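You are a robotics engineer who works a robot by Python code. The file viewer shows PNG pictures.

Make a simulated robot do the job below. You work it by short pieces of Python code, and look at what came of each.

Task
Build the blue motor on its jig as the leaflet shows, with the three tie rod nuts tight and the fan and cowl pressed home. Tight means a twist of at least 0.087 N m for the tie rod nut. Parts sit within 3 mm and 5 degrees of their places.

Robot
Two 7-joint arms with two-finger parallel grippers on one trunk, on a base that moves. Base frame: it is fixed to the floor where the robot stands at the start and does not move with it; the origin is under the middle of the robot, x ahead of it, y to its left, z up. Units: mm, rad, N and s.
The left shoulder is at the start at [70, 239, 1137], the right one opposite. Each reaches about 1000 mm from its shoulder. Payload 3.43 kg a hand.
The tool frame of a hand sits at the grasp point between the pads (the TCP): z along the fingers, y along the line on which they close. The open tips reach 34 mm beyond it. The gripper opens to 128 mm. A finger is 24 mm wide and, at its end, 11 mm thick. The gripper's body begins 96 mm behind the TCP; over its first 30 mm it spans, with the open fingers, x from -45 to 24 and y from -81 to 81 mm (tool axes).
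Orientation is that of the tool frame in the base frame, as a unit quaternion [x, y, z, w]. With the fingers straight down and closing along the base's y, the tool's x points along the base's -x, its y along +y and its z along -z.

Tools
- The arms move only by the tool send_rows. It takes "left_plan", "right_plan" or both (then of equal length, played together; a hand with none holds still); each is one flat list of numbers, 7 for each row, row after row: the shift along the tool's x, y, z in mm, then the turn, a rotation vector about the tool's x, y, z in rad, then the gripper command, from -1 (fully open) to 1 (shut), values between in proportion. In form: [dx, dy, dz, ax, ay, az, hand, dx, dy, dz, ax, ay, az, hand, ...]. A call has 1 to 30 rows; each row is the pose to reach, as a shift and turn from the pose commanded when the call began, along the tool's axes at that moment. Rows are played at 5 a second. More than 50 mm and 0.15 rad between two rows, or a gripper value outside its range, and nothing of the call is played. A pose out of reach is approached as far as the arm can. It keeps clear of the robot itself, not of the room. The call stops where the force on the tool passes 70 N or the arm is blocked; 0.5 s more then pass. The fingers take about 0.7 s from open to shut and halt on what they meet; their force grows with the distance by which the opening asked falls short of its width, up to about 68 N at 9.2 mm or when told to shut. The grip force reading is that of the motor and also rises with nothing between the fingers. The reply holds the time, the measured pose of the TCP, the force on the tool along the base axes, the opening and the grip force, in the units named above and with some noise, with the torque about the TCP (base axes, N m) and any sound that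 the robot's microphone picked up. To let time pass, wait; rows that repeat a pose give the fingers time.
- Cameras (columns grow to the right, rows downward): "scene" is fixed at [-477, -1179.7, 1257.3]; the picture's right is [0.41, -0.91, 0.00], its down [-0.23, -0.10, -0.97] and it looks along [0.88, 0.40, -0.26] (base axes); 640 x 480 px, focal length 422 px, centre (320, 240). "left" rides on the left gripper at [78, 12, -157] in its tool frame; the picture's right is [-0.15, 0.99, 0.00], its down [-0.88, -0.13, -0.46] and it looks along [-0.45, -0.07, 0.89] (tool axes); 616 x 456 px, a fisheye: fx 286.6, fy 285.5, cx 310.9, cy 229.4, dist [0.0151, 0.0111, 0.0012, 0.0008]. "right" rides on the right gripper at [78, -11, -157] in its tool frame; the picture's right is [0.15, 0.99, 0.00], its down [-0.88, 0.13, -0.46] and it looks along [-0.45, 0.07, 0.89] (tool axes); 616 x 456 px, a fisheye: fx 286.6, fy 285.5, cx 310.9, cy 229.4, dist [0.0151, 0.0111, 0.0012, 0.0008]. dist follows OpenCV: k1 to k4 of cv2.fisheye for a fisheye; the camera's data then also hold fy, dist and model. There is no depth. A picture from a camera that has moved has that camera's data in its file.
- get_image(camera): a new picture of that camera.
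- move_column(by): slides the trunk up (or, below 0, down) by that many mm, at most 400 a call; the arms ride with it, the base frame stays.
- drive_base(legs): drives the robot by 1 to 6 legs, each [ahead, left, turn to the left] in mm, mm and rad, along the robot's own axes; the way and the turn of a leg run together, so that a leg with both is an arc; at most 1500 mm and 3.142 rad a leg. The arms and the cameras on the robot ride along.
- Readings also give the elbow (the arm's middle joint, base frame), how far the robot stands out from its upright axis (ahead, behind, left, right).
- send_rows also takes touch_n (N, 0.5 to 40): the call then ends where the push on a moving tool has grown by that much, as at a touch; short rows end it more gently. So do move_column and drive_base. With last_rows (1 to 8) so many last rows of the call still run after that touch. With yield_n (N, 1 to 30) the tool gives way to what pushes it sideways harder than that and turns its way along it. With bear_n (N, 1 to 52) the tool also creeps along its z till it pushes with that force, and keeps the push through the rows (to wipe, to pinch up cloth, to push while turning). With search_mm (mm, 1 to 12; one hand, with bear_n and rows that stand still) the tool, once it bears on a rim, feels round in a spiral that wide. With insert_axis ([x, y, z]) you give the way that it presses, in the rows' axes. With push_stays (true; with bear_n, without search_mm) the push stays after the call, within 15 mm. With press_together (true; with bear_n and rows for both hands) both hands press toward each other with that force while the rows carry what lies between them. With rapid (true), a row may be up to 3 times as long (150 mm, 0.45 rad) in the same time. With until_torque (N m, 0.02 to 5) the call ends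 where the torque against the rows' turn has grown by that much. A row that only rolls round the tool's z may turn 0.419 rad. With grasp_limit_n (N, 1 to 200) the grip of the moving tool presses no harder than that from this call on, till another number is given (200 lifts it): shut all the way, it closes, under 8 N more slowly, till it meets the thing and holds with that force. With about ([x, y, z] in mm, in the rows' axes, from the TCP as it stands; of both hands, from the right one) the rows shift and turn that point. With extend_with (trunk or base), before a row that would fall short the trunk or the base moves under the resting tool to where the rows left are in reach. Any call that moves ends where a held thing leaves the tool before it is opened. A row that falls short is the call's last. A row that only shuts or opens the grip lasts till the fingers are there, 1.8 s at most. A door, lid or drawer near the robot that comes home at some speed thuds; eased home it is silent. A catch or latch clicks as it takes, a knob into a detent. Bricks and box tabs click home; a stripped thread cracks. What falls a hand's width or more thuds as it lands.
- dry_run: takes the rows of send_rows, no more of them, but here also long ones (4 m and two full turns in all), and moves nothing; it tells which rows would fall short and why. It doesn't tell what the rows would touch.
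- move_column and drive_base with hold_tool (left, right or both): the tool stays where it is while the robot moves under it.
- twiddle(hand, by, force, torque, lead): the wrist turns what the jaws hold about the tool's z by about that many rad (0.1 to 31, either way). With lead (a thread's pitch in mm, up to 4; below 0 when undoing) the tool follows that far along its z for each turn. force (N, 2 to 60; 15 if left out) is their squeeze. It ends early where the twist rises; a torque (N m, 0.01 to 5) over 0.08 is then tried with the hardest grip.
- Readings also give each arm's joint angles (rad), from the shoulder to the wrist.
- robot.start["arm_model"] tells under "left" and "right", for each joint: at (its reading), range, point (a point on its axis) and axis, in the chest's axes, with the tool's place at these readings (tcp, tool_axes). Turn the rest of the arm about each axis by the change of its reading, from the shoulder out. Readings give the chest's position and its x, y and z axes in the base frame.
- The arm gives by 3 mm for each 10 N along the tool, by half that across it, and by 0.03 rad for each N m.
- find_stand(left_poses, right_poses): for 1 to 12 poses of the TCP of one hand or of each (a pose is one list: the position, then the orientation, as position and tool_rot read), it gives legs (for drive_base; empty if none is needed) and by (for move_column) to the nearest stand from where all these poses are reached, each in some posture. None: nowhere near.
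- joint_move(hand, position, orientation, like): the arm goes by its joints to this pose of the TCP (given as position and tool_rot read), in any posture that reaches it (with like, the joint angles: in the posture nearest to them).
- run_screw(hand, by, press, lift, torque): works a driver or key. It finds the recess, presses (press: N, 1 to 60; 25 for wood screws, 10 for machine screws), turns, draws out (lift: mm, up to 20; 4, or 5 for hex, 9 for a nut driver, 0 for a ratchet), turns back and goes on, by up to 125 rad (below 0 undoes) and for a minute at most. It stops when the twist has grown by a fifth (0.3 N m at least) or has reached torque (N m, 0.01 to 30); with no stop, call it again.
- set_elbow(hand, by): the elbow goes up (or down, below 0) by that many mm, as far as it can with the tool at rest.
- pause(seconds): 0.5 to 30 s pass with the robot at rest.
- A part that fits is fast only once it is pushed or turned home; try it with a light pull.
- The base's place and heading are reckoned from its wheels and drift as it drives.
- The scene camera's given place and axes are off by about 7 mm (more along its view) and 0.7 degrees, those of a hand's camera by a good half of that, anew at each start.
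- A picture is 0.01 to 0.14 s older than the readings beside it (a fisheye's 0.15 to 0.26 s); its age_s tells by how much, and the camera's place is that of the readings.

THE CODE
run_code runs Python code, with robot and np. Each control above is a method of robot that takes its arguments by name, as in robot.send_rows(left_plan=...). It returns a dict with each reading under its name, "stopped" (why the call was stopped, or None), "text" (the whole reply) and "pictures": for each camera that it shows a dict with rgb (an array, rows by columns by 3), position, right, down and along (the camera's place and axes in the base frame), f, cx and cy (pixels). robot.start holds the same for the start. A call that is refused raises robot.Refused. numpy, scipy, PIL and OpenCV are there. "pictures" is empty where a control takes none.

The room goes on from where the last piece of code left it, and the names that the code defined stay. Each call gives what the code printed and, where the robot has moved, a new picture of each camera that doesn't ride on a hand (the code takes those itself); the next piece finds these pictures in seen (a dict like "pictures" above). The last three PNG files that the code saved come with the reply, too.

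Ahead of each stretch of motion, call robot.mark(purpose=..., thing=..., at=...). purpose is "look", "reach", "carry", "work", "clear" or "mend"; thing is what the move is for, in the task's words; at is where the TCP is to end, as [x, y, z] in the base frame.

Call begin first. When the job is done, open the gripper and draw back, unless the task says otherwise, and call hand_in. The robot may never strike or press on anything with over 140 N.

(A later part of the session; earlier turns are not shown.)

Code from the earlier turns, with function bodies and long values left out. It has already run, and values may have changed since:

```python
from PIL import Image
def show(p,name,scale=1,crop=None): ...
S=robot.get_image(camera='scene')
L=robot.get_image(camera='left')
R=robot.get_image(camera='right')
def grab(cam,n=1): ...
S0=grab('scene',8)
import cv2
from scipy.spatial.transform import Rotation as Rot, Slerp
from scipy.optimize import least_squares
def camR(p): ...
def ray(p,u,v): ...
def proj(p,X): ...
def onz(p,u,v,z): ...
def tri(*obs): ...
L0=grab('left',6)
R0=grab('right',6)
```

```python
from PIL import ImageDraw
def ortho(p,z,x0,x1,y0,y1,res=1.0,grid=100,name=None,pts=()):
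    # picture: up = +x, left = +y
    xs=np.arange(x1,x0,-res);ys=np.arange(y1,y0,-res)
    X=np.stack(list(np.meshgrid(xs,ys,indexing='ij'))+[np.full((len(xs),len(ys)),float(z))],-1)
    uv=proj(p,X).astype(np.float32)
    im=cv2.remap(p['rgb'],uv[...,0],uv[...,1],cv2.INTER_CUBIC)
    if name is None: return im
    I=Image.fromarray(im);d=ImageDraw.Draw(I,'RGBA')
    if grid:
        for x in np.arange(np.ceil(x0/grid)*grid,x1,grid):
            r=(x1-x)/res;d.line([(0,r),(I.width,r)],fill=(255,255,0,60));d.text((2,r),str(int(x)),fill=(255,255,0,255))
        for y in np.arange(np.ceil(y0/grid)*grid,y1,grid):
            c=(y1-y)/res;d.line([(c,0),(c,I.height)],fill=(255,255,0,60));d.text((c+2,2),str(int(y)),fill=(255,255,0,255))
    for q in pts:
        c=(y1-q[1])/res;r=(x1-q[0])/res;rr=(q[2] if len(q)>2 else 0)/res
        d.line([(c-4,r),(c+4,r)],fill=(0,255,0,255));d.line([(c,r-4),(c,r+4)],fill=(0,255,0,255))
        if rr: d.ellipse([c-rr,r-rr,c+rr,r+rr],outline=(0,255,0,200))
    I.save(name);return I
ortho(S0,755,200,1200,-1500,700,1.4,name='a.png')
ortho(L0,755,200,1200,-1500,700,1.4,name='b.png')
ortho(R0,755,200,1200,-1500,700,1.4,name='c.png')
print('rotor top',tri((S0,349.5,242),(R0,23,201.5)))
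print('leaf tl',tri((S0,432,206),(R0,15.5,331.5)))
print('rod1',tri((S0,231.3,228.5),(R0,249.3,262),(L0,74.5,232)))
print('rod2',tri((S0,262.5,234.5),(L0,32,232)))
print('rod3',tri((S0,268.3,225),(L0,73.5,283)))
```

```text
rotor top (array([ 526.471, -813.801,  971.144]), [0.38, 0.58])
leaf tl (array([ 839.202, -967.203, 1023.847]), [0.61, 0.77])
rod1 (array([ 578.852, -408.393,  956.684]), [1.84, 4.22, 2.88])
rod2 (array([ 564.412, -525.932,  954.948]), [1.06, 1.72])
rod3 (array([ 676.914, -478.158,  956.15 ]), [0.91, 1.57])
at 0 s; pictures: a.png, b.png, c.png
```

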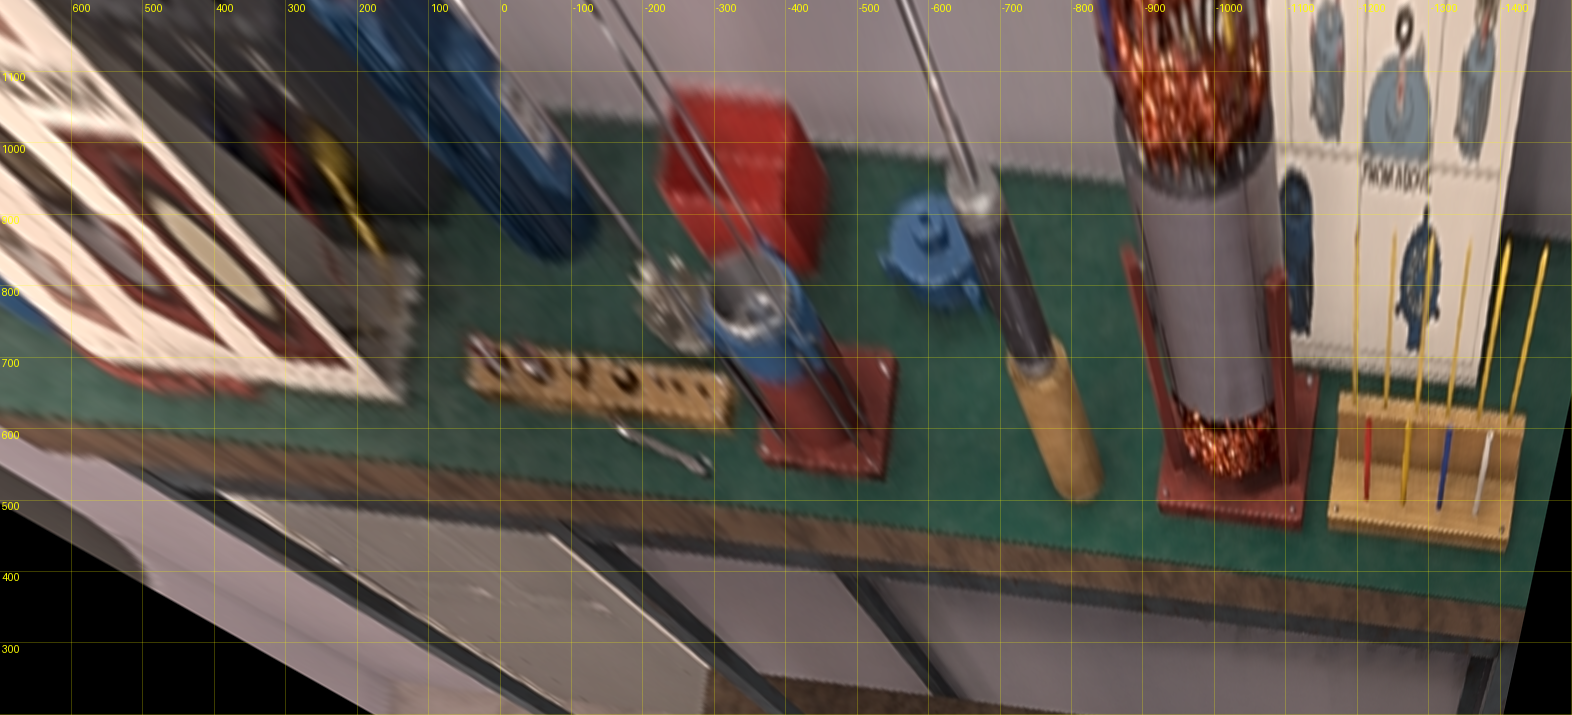

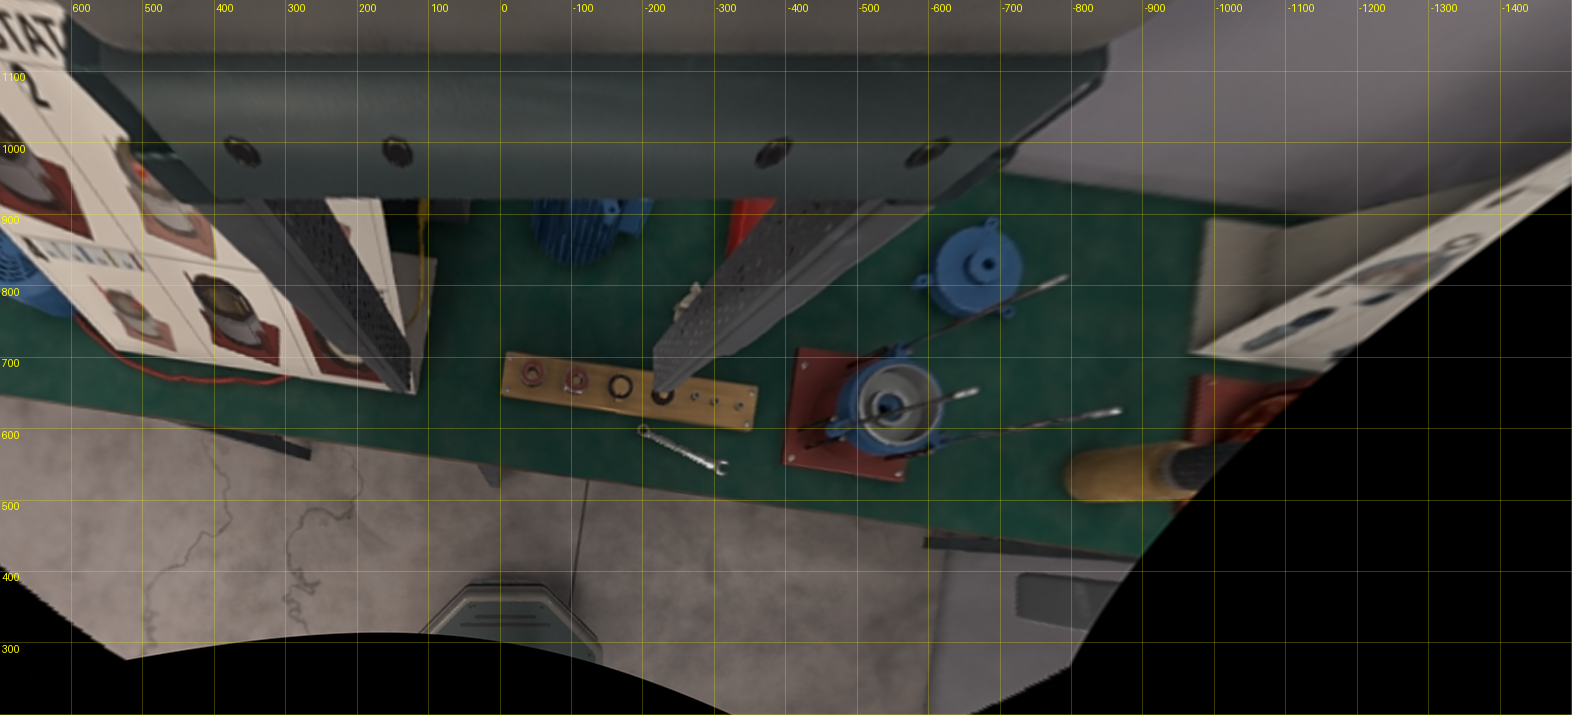

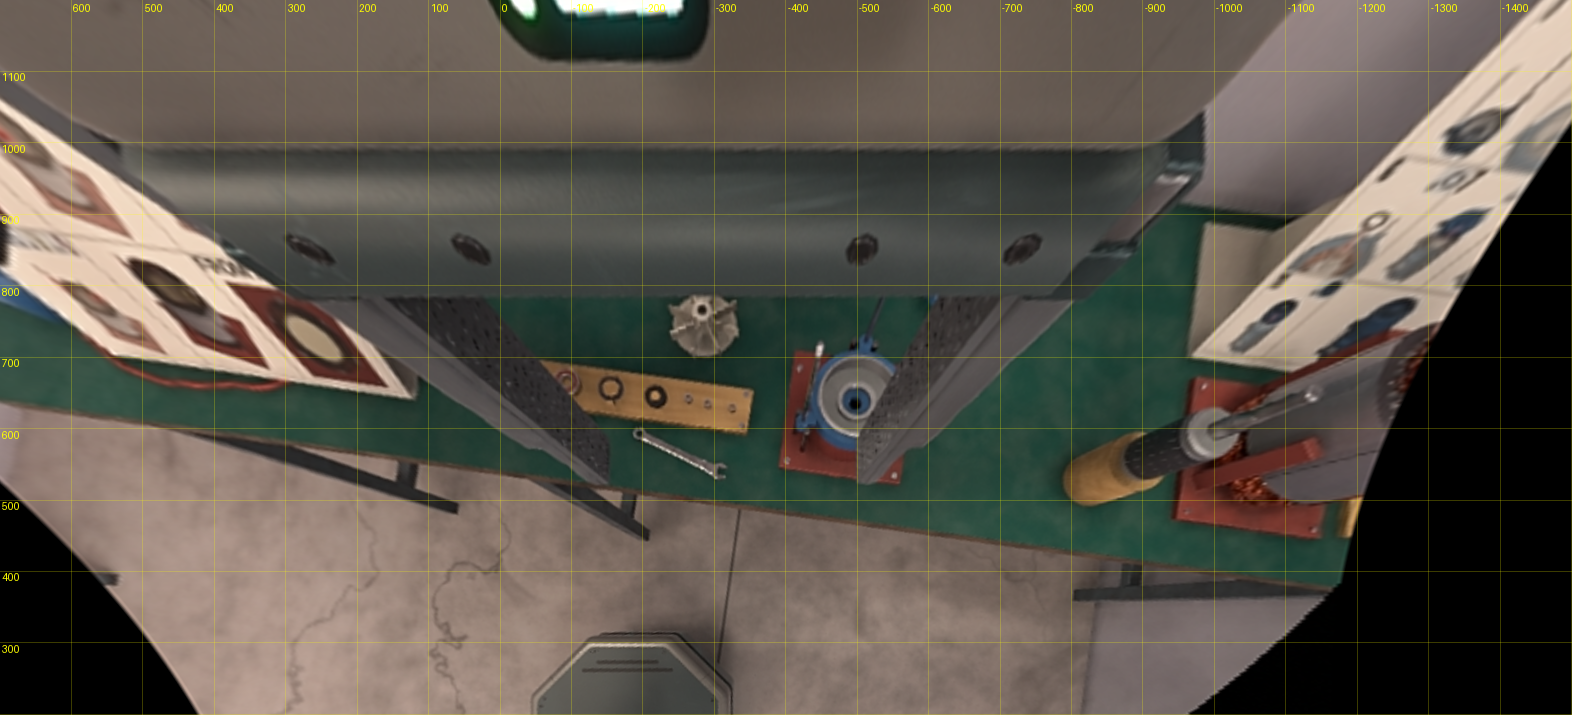

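```python
r=robot.get_image(camera='left');print(r.keys());print(r['text'])
ps=[robot.get_image(camera='left')['pictures']['left'] for _ in range(6)]
for p in ps: print(p['position'],p['along']*1000,p['right']*1000)
AM=robot.start['arm_model']
def fk(h,q):
    m=AM[h];T=np.eye(4);pts=[]
    for i in range(7):
        a=np.array(m['axis'][i]);a/=np.linalg.norm(a);p=np.array(m['point'][i])
        pts.append(T[:3,:3]@p+T[:3,3])
        Rm=Rot.from_rotvec(a*(q[i]-m['at'][i])).as_matrix();Ti=np.eye(4);Ti[:3,:3]=Rm;Ti[:3,3]=p-Rm@p;T=T@Ti
    return T[:3,:3]@np.array(m['tcp'])+T[:3,3],T[:3,:3]@np.array(m['tool_axes']).T,np.array(pts)
def Rdown(yaw_deg): return Rot.from_euler('z',yaw_deg,degrees=True)*Rot.from_quat([0,1,0,0])
def pose(p,yaw): return [float(x) for x in p]+[float(x) for x in Rdown(yaw).as_quat()]
print(robot.find_stand(left_poses=[pose([880,-100,860],45),pose([612,-478,1100],-45),pose([668,-45,795],-8),pose([612,-478,850],-45)],right_poses=[pose([528,-815,960],0),pose([800,-650,795],0),pose([612,-478,1180],0),pose([612,-478,980],30)]))
```

```text
dict_keys(['stopped', 'text', 'taken', 'pictures'])
taken
[ 475.   -13.  1271.6] [ 449.1  -65.2 -891.1] [145.9 989.3   1.1]
[ 475.   -13.  1271.6] [ 449.1  -65.2 -891.1] [145.9 989.3   1.1]
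[ 475.   -13.  1271.6] [ 449.1  -65.2 -891.1] [145.9 989.3   1.1]
[ 475.   -13.  1271.6] [ 449.1  -65.2 -891.1] [145.9 989.3   1.1]
[ 475.   -13.  1271.6] [ 449.1  -65.2 -891.1] [145.9 989.3   1.1]
[ 475.   -13.  1271.6] [ 449.1  -65.2 -891.1] [145.9 989.3   1.1]
{'stopped': None, 'text': 'legs: [[225.0, -300.0, 0.0]]\nby: 0.0', 'legs': [[225.0, -300.0, 0.0]], 'by': 0.0, 'pictures': {}}
at 0 s; pictures: scene
```

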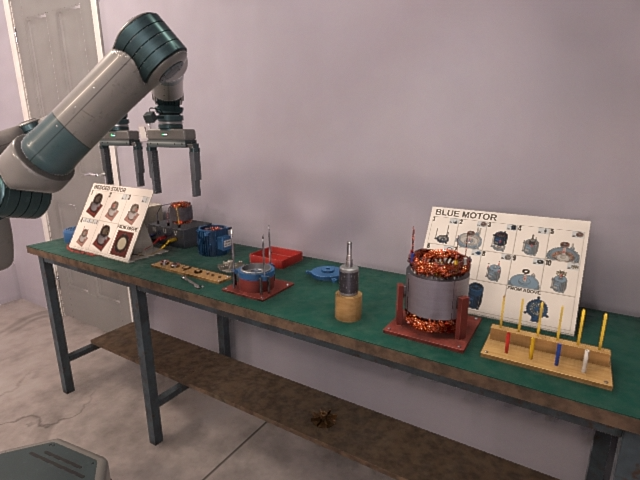

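```python
def ik(h,p,Rm,base,zc=1136.5,q0=None,tries=6,seed=0):
    Rb=Rot.from_euler('z',base[2]).as_matrix();pc=Rb.T@(np.array(p)-[base[0],base[1],zc]);Rc=Rb.T@Rm
    lo,hi=np.array(AM[h]['range']).T;lo=lo+.08;hi=hi-.08;rng=np.random.default_rng(seed);best=None
    if q0 is None:q0=np.array(AM[h]['at'])
    for t in range(tries):
        qs=np.clip(q0+(rng.normal(size=7)*.7 if t else 0),lo+1e-3,hi-1e-3)
        def f(q):
            a,b,_=fk(h,q);return np.r_[a-pc,200*Rot.from_matrix(b@Rc.T).as_rotvec(),.3*(q-q0)]
        s=least_squares(f,qs,bounds=(lo,hi),max_nfev=40);e=np.linalg.norm(s.fun[:6])
        if best is None or e<best[0]:best=(e,s.x)
        if e<.5:break
    return best
U=np.array([np.cos(np.radians(-8)),np.sin(np.radians(-8))]);V=np.array([-U[1],U[0]])
for u,v in[(160,-330),(200,-330)]:
    b=np.r_[u*U+v*V,np.radians(-8)];print(b)
    for h,p,y in[('left',[880,-100,860],45),('left',[880,-100,1000],45),('left',[612,-478,1100],-45),('left',[668,-45,795],-8),('left',[612,-478,830],-45),('right',[528,-815,960],0),('right',[800,-650,795],0),('right',[612,-478,1180],0),('right',[612,-478,980],30),('right',[668,-45,795],30)]:
        print(h,p,y,ik(h,p,Rdown(y).as_matrix(),b,tries=2))
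```

```text
[ 112.516 -349.056   -0.14 ]
left [880, -100, 860] 45 (np.float64(0.00019713213872592328), array([ 1.463,  0.69 , -1.486,  1.201, -1.654,  1.559, -1.709]))
left [880, -100, 1000] 45 (np.float64(0.0001721917848746954), array([ 1.653,  0.672, -1.442,  1.167, -1.582,  1.766, -1.718]))
left [612, -478, 1100] -45 (np.float64(0.00028001312890845923), array([ 1.75 ,  0.116, -1.257,  1.641, -1.356,  1.888, -2.2  ]))
left [668, -45, 795] -8 (np.float64(0.0017337714662355043), array([ 1.261,  1.129, -1.479,  2.   , -1.768,  1.459, -2.266]))
left [612, -478, 830] -45 (np.float64(0.00036345120415514135), array([ 1.426,  0.165, -1.591,  1.76 , -1.716,  1.556, -2.189]))
right [528, -815, 960] 0 (np.float64(0.0004273853335709722), array([-0.565,  2.175,  0.38 ,  2.094, -1.23 ,  1.109, -2.558]))
right [800, -650, 795] 0 (np.float64(128.68226271610501), array([-1.072,  2.486,  0.602,  1.783, -1.31 ,  0.55 , -2.413]))
right [612, -478, 1180] 0 (np.float64(70.57013072211582), array([-1.009,  2.486,  1.571,  1.935, -1.047,  1.456, -1.959]))
right [612, -478, 980] 30 (np.float64(70.53438344687223), array([-1.072,  2.486,  1.177,  2.145, -1.298,  1.052, -2.424]))
right [668, -45, 795] 30 (np.float64(461.4281248757841), array([-1.072,  2.486,  0.975,  2.338, -1.702,  0.319, -2.067]))
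[ 152.126 -354.623   -0.14 ]
left [880, -100, 860] 45 (np.float64(0.00030555694765168343), array([ 1.446,  0.782, -1.475,  1.396, -1.658,  1.567, -1.606]))
left [880, -100, 1000] 45 (np.float64(0.00015050115832734265), array([ 1.639,  0.764, -1.417,  1.366, -1.562,  1.782, -1.61 ]))
left [612, -478, 1100] -45 (np.float64(0.00019698763596021255), array([ 1.749,  0.118, -1.234,  1.759, -1.315,  1.883, -2.076]))
left [668, -45, 795] -8 (np.float64(0.00640516324058516), array([ 1.258,  1.196, -1.506,  2.122, -1.786,  1.442, -2.205]))
left [612, -478, 830] -45 (np.float64(0.0003707945041949919), array([ 1.415,  0.166, -1.595,  1.878, -1.729,  1.571, -2.073]))
right [528, -815, 960] 0 (np.float64(0.002685292317752247), array([-0.464,  2.109,  0.32 ,  2.211, -1.279,  1.138, -2.497]))
right [800, -650, 795] 0 (np.float64(108.85480945860498), array([-1.072,  2.486,  0.602,  1.837, -1.342,  0.578, -2.355]))
right [612, -478, 1180] 0 (np.float64(63.13046306767104), array([-0.968,  2.486,  1.571,  2.007, -0.995,  1.454, -1.892]))
right [612, -478, 980] 30 (np.float64(63.86024881388353), array([-1.072,  2.486,  1.206,  2.228, -1.302,  1.073, -2.336]))
right [668, -45, 795] 30 (np.float64(457.4718871595471), array([-1.072,  2.486,  0.981,  2.38 , -1.717,  0.322, -2.023]))
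at 0 s; pictures: none, as the robot has not moved
```

```python
b=np.r_[180*U-330*V,np.radians(-8)];print(b)
for p,y in[([612,-478,1000],30),([528,-815,1100],-8)]:
  for s3 in(-1.5,1.5):
    for s5 in(-1.5,1.5):
        for s6 in(-1.5,1.5):
            for s7 in(-1.5,1.5):
                e,q=ik('right',p,Rdown(y).as_matrix(),b,q0=np.array([1.5,.8,s3,1.6,s5,s6,s7]),tries=1)
                if e<1: print(p,y,q,fk('right',q)[2][3])
```

```text
[ 132.321 -351.84    -0.14 ]
[612, -478, 1000] 30 [ 1.484  0.392 -1.18   2.005  1.653 -1.927  0.948] [ 472.956 -373.811  -20.524]
[612, -478, 1000] 30 [ 1.678  0.441 -1.425  2.004 -1.398  1.702 -2.223] [ 464.157 -391.527   50.024]
[612, -478, 1000] 30 [ 1.765  0.449 -1.533  2.005  1.784 -1.606  0.9  ] [ 458.099 -394.164   80.804]
[612, -478, 1000] 30 [ 1.67   0.44  -1.415  2.005  1.74  -1.71   0.92 ] [ 464.612 -391.204   47.261]
[612, -478, 1000] 30 [ 1.484  0.392 -1.18   2.004 -1.488  1.927 -2.193] [ 472.968 -373.787  -20.434]
[612, -478, 1000] 30 [ 1.484  0.392 -1.18   2.005  1.653 -1.927  0.948] [ 472.955 -373.812  -20.525]
[528, -815, 1100] -8 [ 1.937  1.204 -1.446  2.021  1.913 -1.927  0.888] [ 235.836 -626.069   71.75 ]
[528, -815, 1100] -8 [ 1.938  1.204 -1.446  2.021 -1.229  1.927 -2.253] [ 235.847 -626.048   71.842]
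[528, -815, 1100] -8 [ 2.006  1.206 -1.531  2.021  1.922 -1.899  0.877] [ 231.296 -626.348   80.434]
[528, -815, 1100] -8 [ 1.937  1.204 -1.446  2.021  1.913 -1.927  0.888] [ 235.836 -626.069   71.751]
[528, -815, 1100] -8 [ 1.947  1.204 -1.458  2.021 -1.227  1.923 -2.255] [ 235.226 -626.102   73.017]
[528, -815, 1100] -8 [ 2.542 -0.321  2.221  2.021 -2.391 -1.093 -1.171] [ 314.98  -126.716  332.984]
[528, -815, 1100] -8 [ 1.938  1.204 -1.446  2.021 -1.229  1.927 -2.253] [ 235.846 -626.049   71.835]
[528, -815, 1100] -8 [-0.352  2.135  0.545  2.021  2.104 -1.459  0.67 ] [ 175.185 -590.575  220.57 ]
[528, -815, 1100] -8 [-0.263  2.24   0.368  2.021  2.178 -1.337  0.591] [ 165.791 -566.286  259.292]
[528, -815, 1100] -8 [ 2.542 -0.321  2.221  2.021  0.75   1.094  1.971] [ 315.055 -126.723  332.93 ]
[528, -815, 1100] -8 [ 2.542 -0.321  2.221  2.021  0.75   1.094  1.971] [ 315.052 -126.722  332.932]
at 0 s; pictures: none, as the robot has not moved
```

```python
ST=dict(robot.start);LOG=[]
def upd(r,pr=True,h=None):
    global ST
    ST.update({k:v for k,v in r.items() if k!='pictures'});LOG.append({k:v for k,v in r.items() if k!='pictures'})
    if pr:
        ls=[l for l in r['text'].split('\n') if not any(l.startswith(k) for k in('chest','stands','trunk','left_elbow','right_elbow','robot x')+(({'left':'right_','right':'left_'}[h],) if h else ()))]
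        print(' | '.join(ls))
    return r
PICS={}
def snap(cam,name,n=4):
    p=grab(cam,n);p['cam']=cam
    if cam!='scene':
        p['tp']=np.array(ST[cam+'_position']);p['tq']=np.array(ST[cam+'_tool_rot']);p['open']=ST[cam+'_opening']
    p['base']=ST['robot x, y, heading'];PICS[name]=p;return p
snap('left','L0',6);snap('right','R0',6);snap('scene','S0',6)
robot.mark(purpose='reach',thing='motor jig and parts',at=[673,-452,1114])
r=upd(robot.drive_base(legs=[[153,-341,-0.1416]]))
print(r['text']);print(r['pictures'].keys())
L1=snap('left','L1');R1=snap('right','R1')
show(L1,'a.png',2);show(R1,'b.png',2)
```

```text
time_s: 3.0 | left_position: [665.7, -449.4, 1114.4] | left_tool_rot: [0.075, 0.997, 0.001, -0.001] | left_wrist_force: [-0.7, -0.1, -0.2] | left_ft_torque: [-0.01, 0.01, -0.03] | left_opening: 127.8 | left_grip_force: 0.1 | left_joint angles: [1.799, 0.19, -1.292, 1.588, -1.33, 1.881, -1.676] | right_position: [500.0, -752.7, 1119.3] | right_tool_rot: [0.074, 0.997, 0.001, -0.001] | right_wrist_force: [-0.5, 0.3, -0.3] | right_ft_torque: [-0.01, 0.02, 0.02] | right_opening: 127.9 | right_grip_force: 0.2 | right_joint angles: [-0.246, 2.265, 0.503, 2.133, -0.908, 1.361, -2.388]
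time_s: 3.0
left_position: [665.7, -449.4, 1114.4]
left_tool_rot: [0.075, 0.997, 0.001, -0.001]
left_wrist_force: [-0.7, -0.1, -0.2]
left_ft_torque: [-0.01, 0.01, -0.03]
left_opening: 127.8
left_grip_force: 0.1
left_joint angles: [1.799, 0.19, -1.292, 1.588, -1.33, 1.881, -1.676]
left_elbow: [645.3, -128.8, 1242.8]
right_position: [500.0, -752.7, 1119.3]
right_tool_rot: [0.074, 0.997, 0.001, -0.001]
right_wrist_force: [-0.5, 0.3, -0.3]
right_ft_torque: [-0.01, 0.02, 0.02]
right_opening: 127.9
right_grip_force: 0.2
right_joint angles: [-0.246, 2.265, 0.503, 2.133, -0.908, 1.361, -2.388]
right_elbow: [205.8, -920.6, 1407.4]
trunk travel left (down, up): [-617.0, 323.0]
robot x, y, heading: [118.1, -342.3, -0.151]
stands out: [597.0, 299.0, 360.0, 648.0]
chest position: [127.0, -344.5, 1137.0]
chest axes: [[0.9889, -0.1489, -0.0034], [0.1489, 0.9889, 0.001], [0.0032, -0.0015, 1.0]]
dict_keys([])
at 3 s; pictures: scene, a.png, b.png
```

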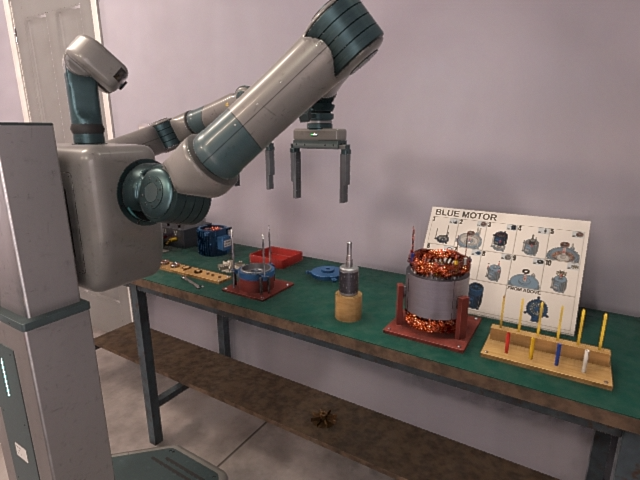

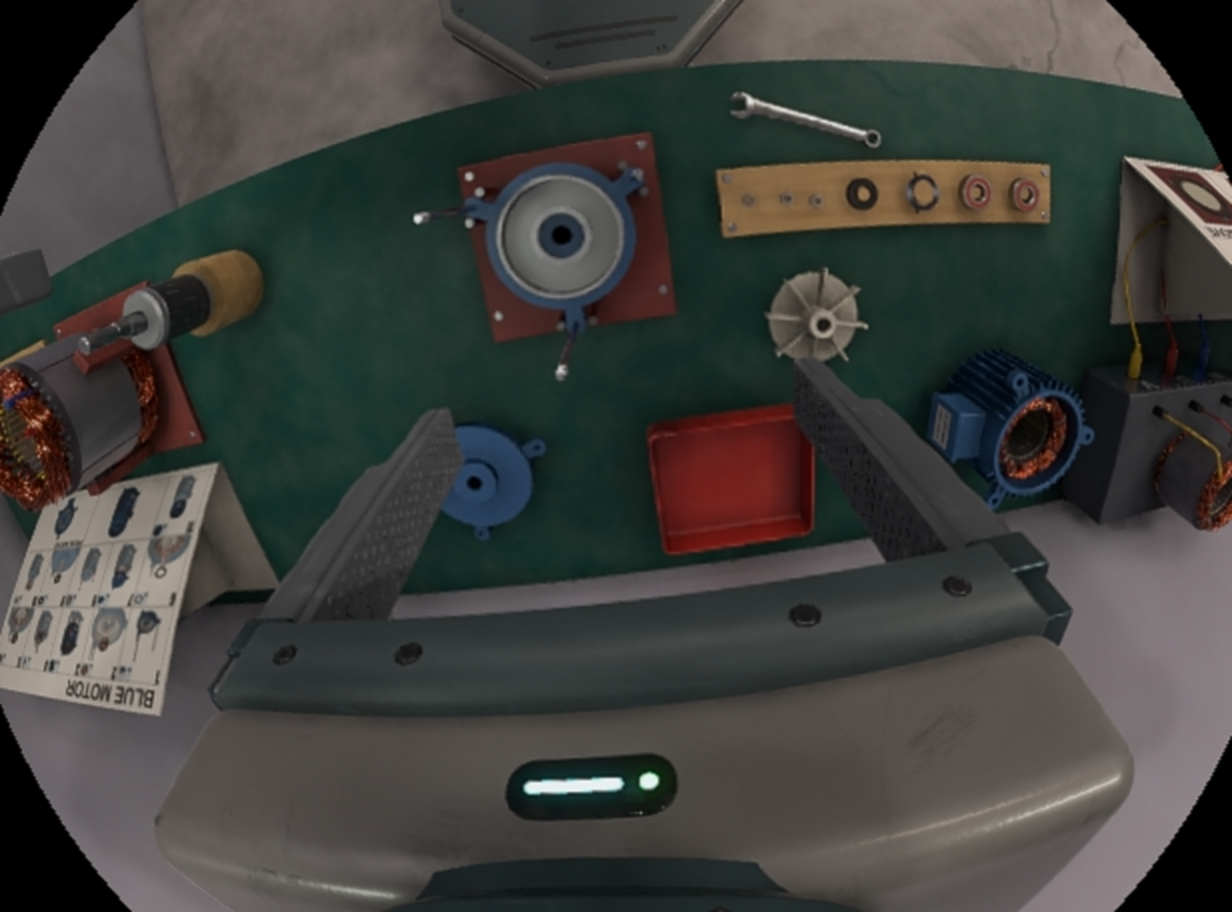

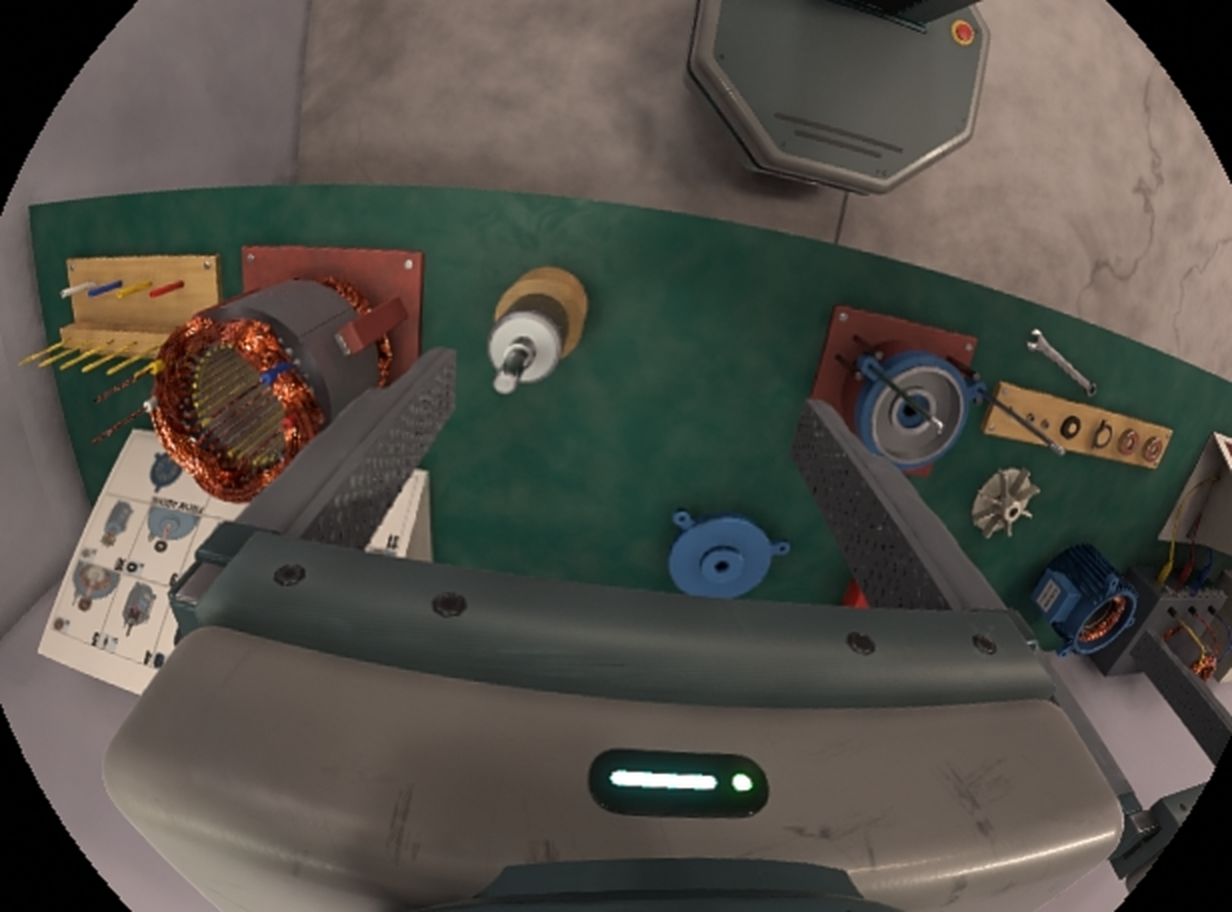

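```python
def chest():
    A=np.array(ST['chest axes']).T;u,s,vt=np.linalg.svd(A);return np.array(ST['chest position']),u@vt
def basenow():
    c,A=chest();return np.array([c[0],c[1],np.arctan2(A[1,0],A[0,0])])
print('wire',tri((S0,413.5,226),(R1,137,188)),tri((S0,467.5,235),(R1,47,221)))
Rl=Rot.from_euler('z',-15,degrees=True)*Rot.from_euler('y',-35,degrees=True)*Rot.from_quat([0,1,0,0])
camp=np.array([585,-1140,1205]);pl=camp-Rl.apply([78,-11,-157]);print(pl,Rl.apply([0,0,1]))
b=basenow();q0=np.array(ST['right_joint angles'])
for qq in([1.5,1.2,-1.2,1.2,-1.4,1.5,-1.8],[1.0,1.4,-.7,1.2,-1.4,1.5,-1.8]):
    e,q1=ik('right',pl,Rl.as_matrix(),b,zc=1237,q0=np.array(qq),tries=1);print(e,q1)
    c,A=chest();c=c+[0,0,100]
    for t in np.linspace(0,1,9):
        a,Rm,pts=fk('right',q0+(q1-q0)*t);print(A@a+c,A@Rm[:,2],A@pts[3]+c)
show(L1,'a.png',8,(0,220,150,370));show(L1,'b.png',10,(450,160,570,270));show(L1,'c.png',5,(200,40,540,200))
```

```text
wire (array([ 513.095, -962.977, 1016.902]), [9.11, 18.89]) (array([  536.425, -1103.645,  1018.993]), [1.18, 1.91])
[  736.547 -1169.219  1121.132] [ 0.554 -0.148 -0.819]
29.417974896129284 [ 1.989  1.177 -2.046  1.161 -1.571  0.915 -2.922]
[ 494.732 -750.903 1222.096] [ 0.002 -0.001 -1.   ] [ 205.567 -919.486 1508.27 ]
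[ 503.661 -857.437 1239.346] [ 0.203  0.051 -0.978] [ 127.141 -949.191 1470.602]
[ 498.901 -955.298 1225.066] [ 0.364  0.081 -0.928] [  76.479 -974.338 1410.854]
[  501.476 -1029.622  1180.13 ] [ 0.472  0.1   -0.876] [  59.788 -994.552 1343.01 ]
[  525.693 -1074.43   1120.457] [ 0.532  0.111 -0.839] [   76.525 -1009.219  1282.316]
[  572.393 -1094.648  1067.853] [ 0.554  0.102 -0.826] [  119.584 -1017.532  1242.085]
[  631.719 -1104.351  1041.11 ] [ 0.555  0.051 -0.83 ] [  176.984 -1018.647  1231.07 ]
[  689.974 -1121.099  1053.655] [ 0.553 -0.067 -0.831] [  234.461 -1011.836  1252.027]
[  732.794 -1157.73   1116.158] [ 0.557 -0.259 -0.789] [ 278.221 -996.619 1301.649]
29.41797585955293 [ 1.989  1.177 -2.046  1.161 -1.571  0.915 -2.922]
[ 494.732 -750.903 1222.096] [ 0.002 -0.001 -1.   ] [ 205.567 -919.486 1508.27 ]
[ 503.664 -857.435 1239.348] [ 0.203  0.051 -0.978] [ 127.144 -949.191 1470.603]
[ 498.904 -955.297 1225.074] [ 0.364  0.081 -0.928] [  76.483 -974.337 1410.858]
[  501.477 -1029.625  1180.144] [ 0.472  0.1   -0.876] [  59.791 -994.551 1343.016]
[  525.69  -1074.438  1120.476] [ 0.532  0.111 -0.839] [   76.524 -1009.218  1282.322]
[  572.386 -1094.662  1067.872] [ 0.554  0.102 -0.826] [  119.579 -1017.532  1242.09 ]
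[  631.71  -1104.367  1041.127] [ 0.555  0.051 -0.83 ] [  176.977 -1018.647  1231.069]
[  689.968 -1121.11   1053.665] [ 0.553 -0.067 -0.831] [  234.455 -1011.838  1252.018]
[  732.794 -1157.73   1116.158] [ 0.557 -0.259 -0.789] [ 278.22  -996.622 1301.633]
at 3 s; pictures: a.png, b.png, c.png
```

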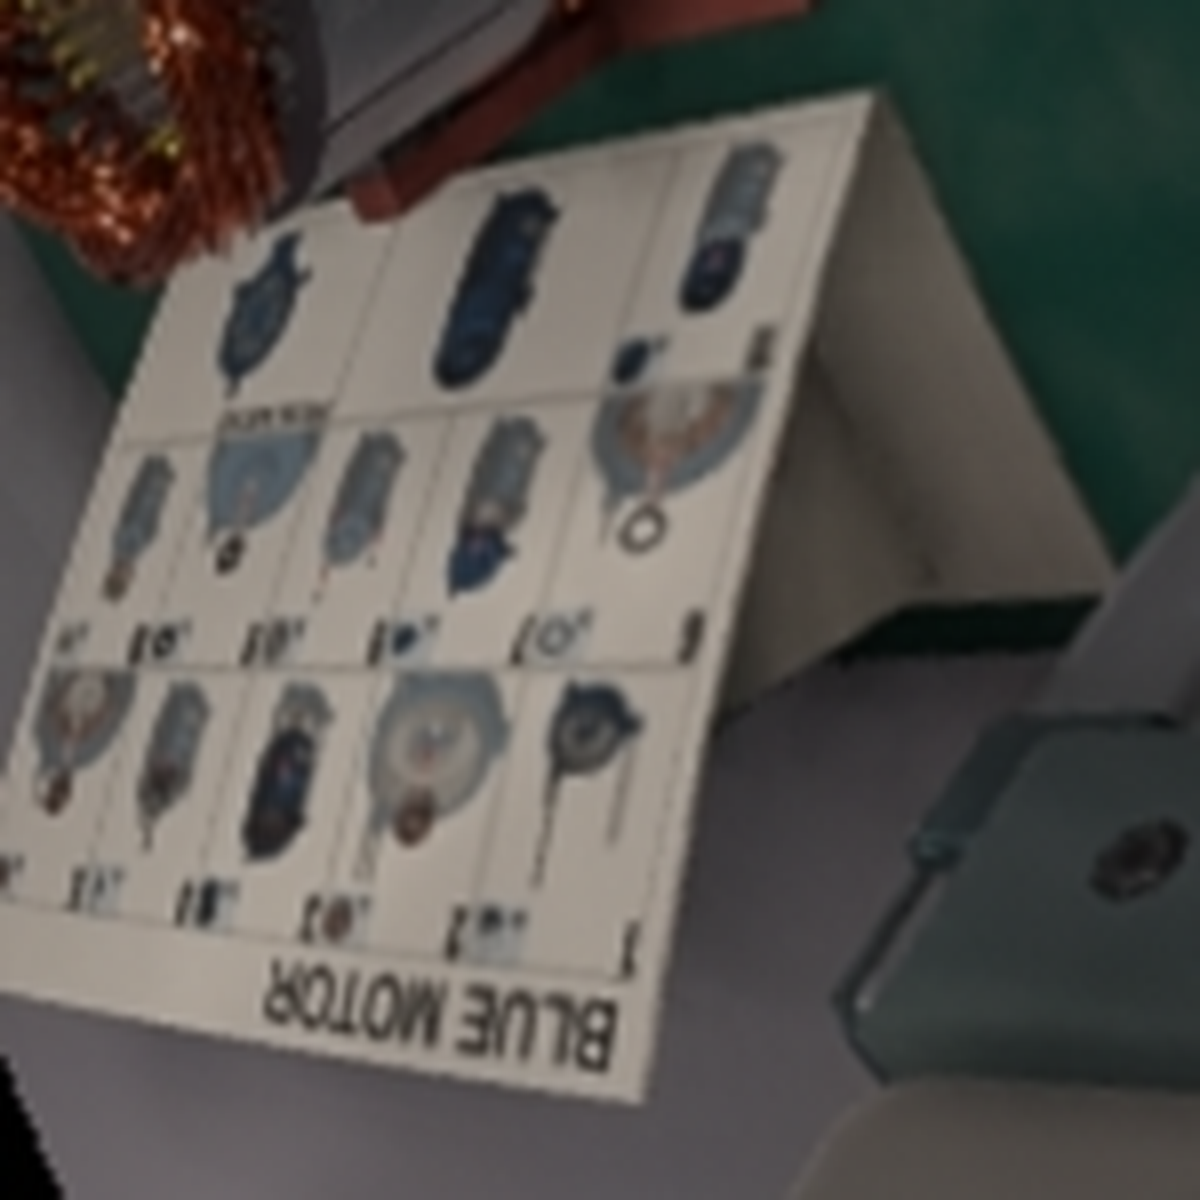

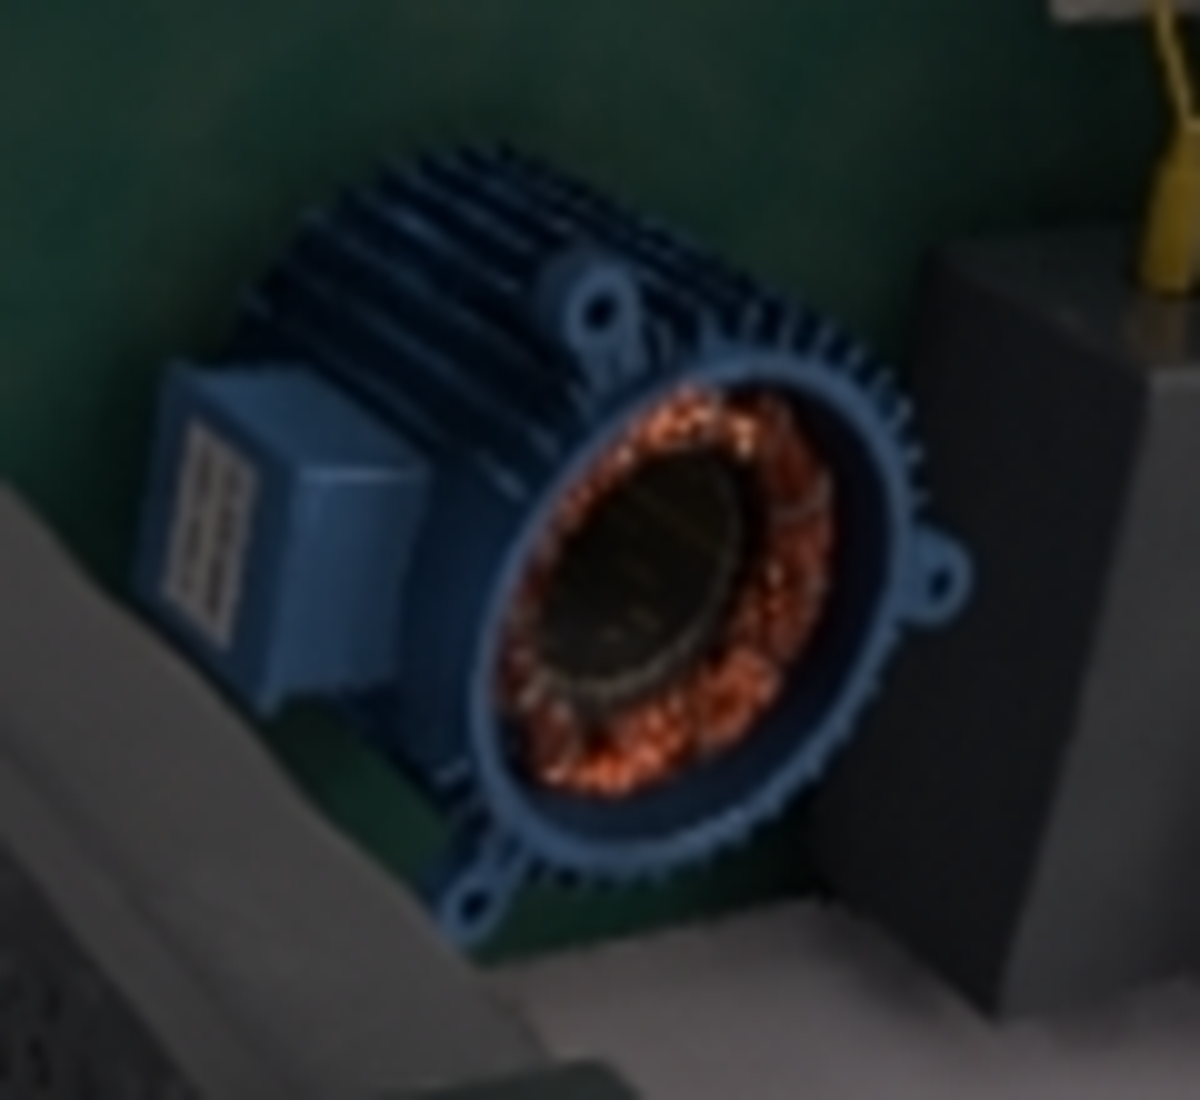

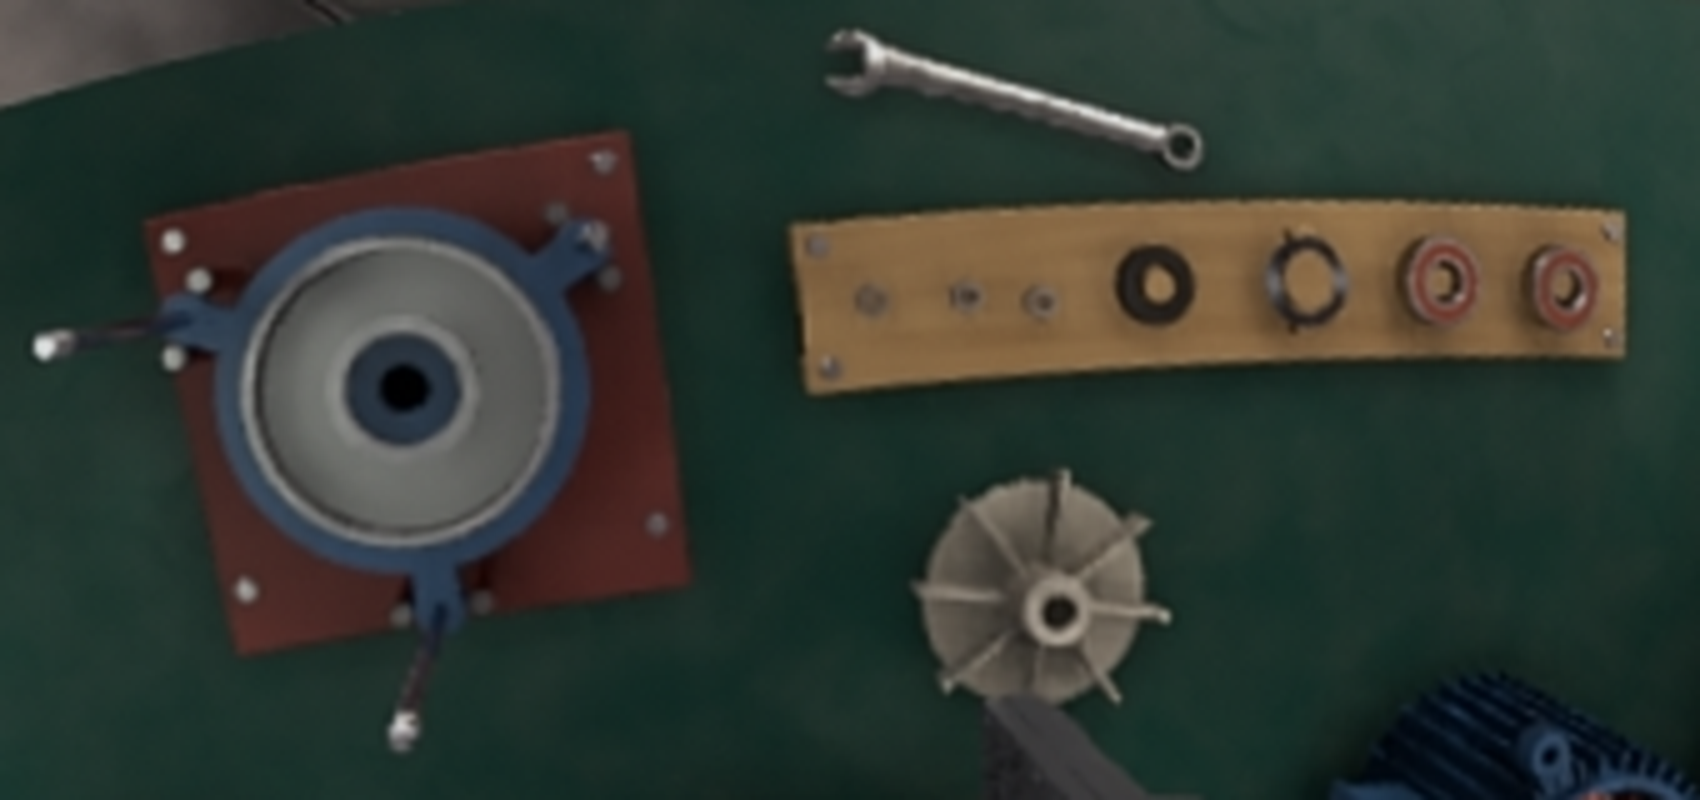

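```python
def mont(items,name,cols=3):
    ims=[]
    for it in items:
        if isinstance(it,Image.Image): ims.append(it);continue
        p,c,w=it[:3];pts=it[3] if len(it)>3 else [c[:2]]
        ims.append(ortho(p,c[2],c[0]-w,c[0]+w,c[1]-w,c[1]+w,res=2*w/500,grid=(20 if w>45 else 10 if w>15 else 5),name='/tmp/t.bmp',pts=pts))
    W=max(i.width for i in ims);H=max(i.height for i in ims);rows=(len(ims)+cols-1)//cols
    M=Image.new('RGB',(W*min(cols,len(ims)),H*rows))
    for k,i in enumerate(ims):M.paste(i,((k%cols)*W,(k//cols)*H))
    M.save(name)
def gam(p,g=0.6):
    q=dict(p);q['rgb']=(255*(p['rgb']/255.)**g).astype(np.uint8);return q
mont([(gam(p),c,w) for c,w in[([612,-478,815],100),([885,-100,865],100)] for p in(L0,L1,R1)],'a.png')
mont([(gam(p),c,w) for c,w in[([800,-650,775],100),([660,-135,770],110)] for p in(L0,L1,R1)],'b.png')
show(gam(L1),'c.png',6,(170,150,450,280))
```

```text
at 3 s; pictures: a.png, b.png, c.png
```

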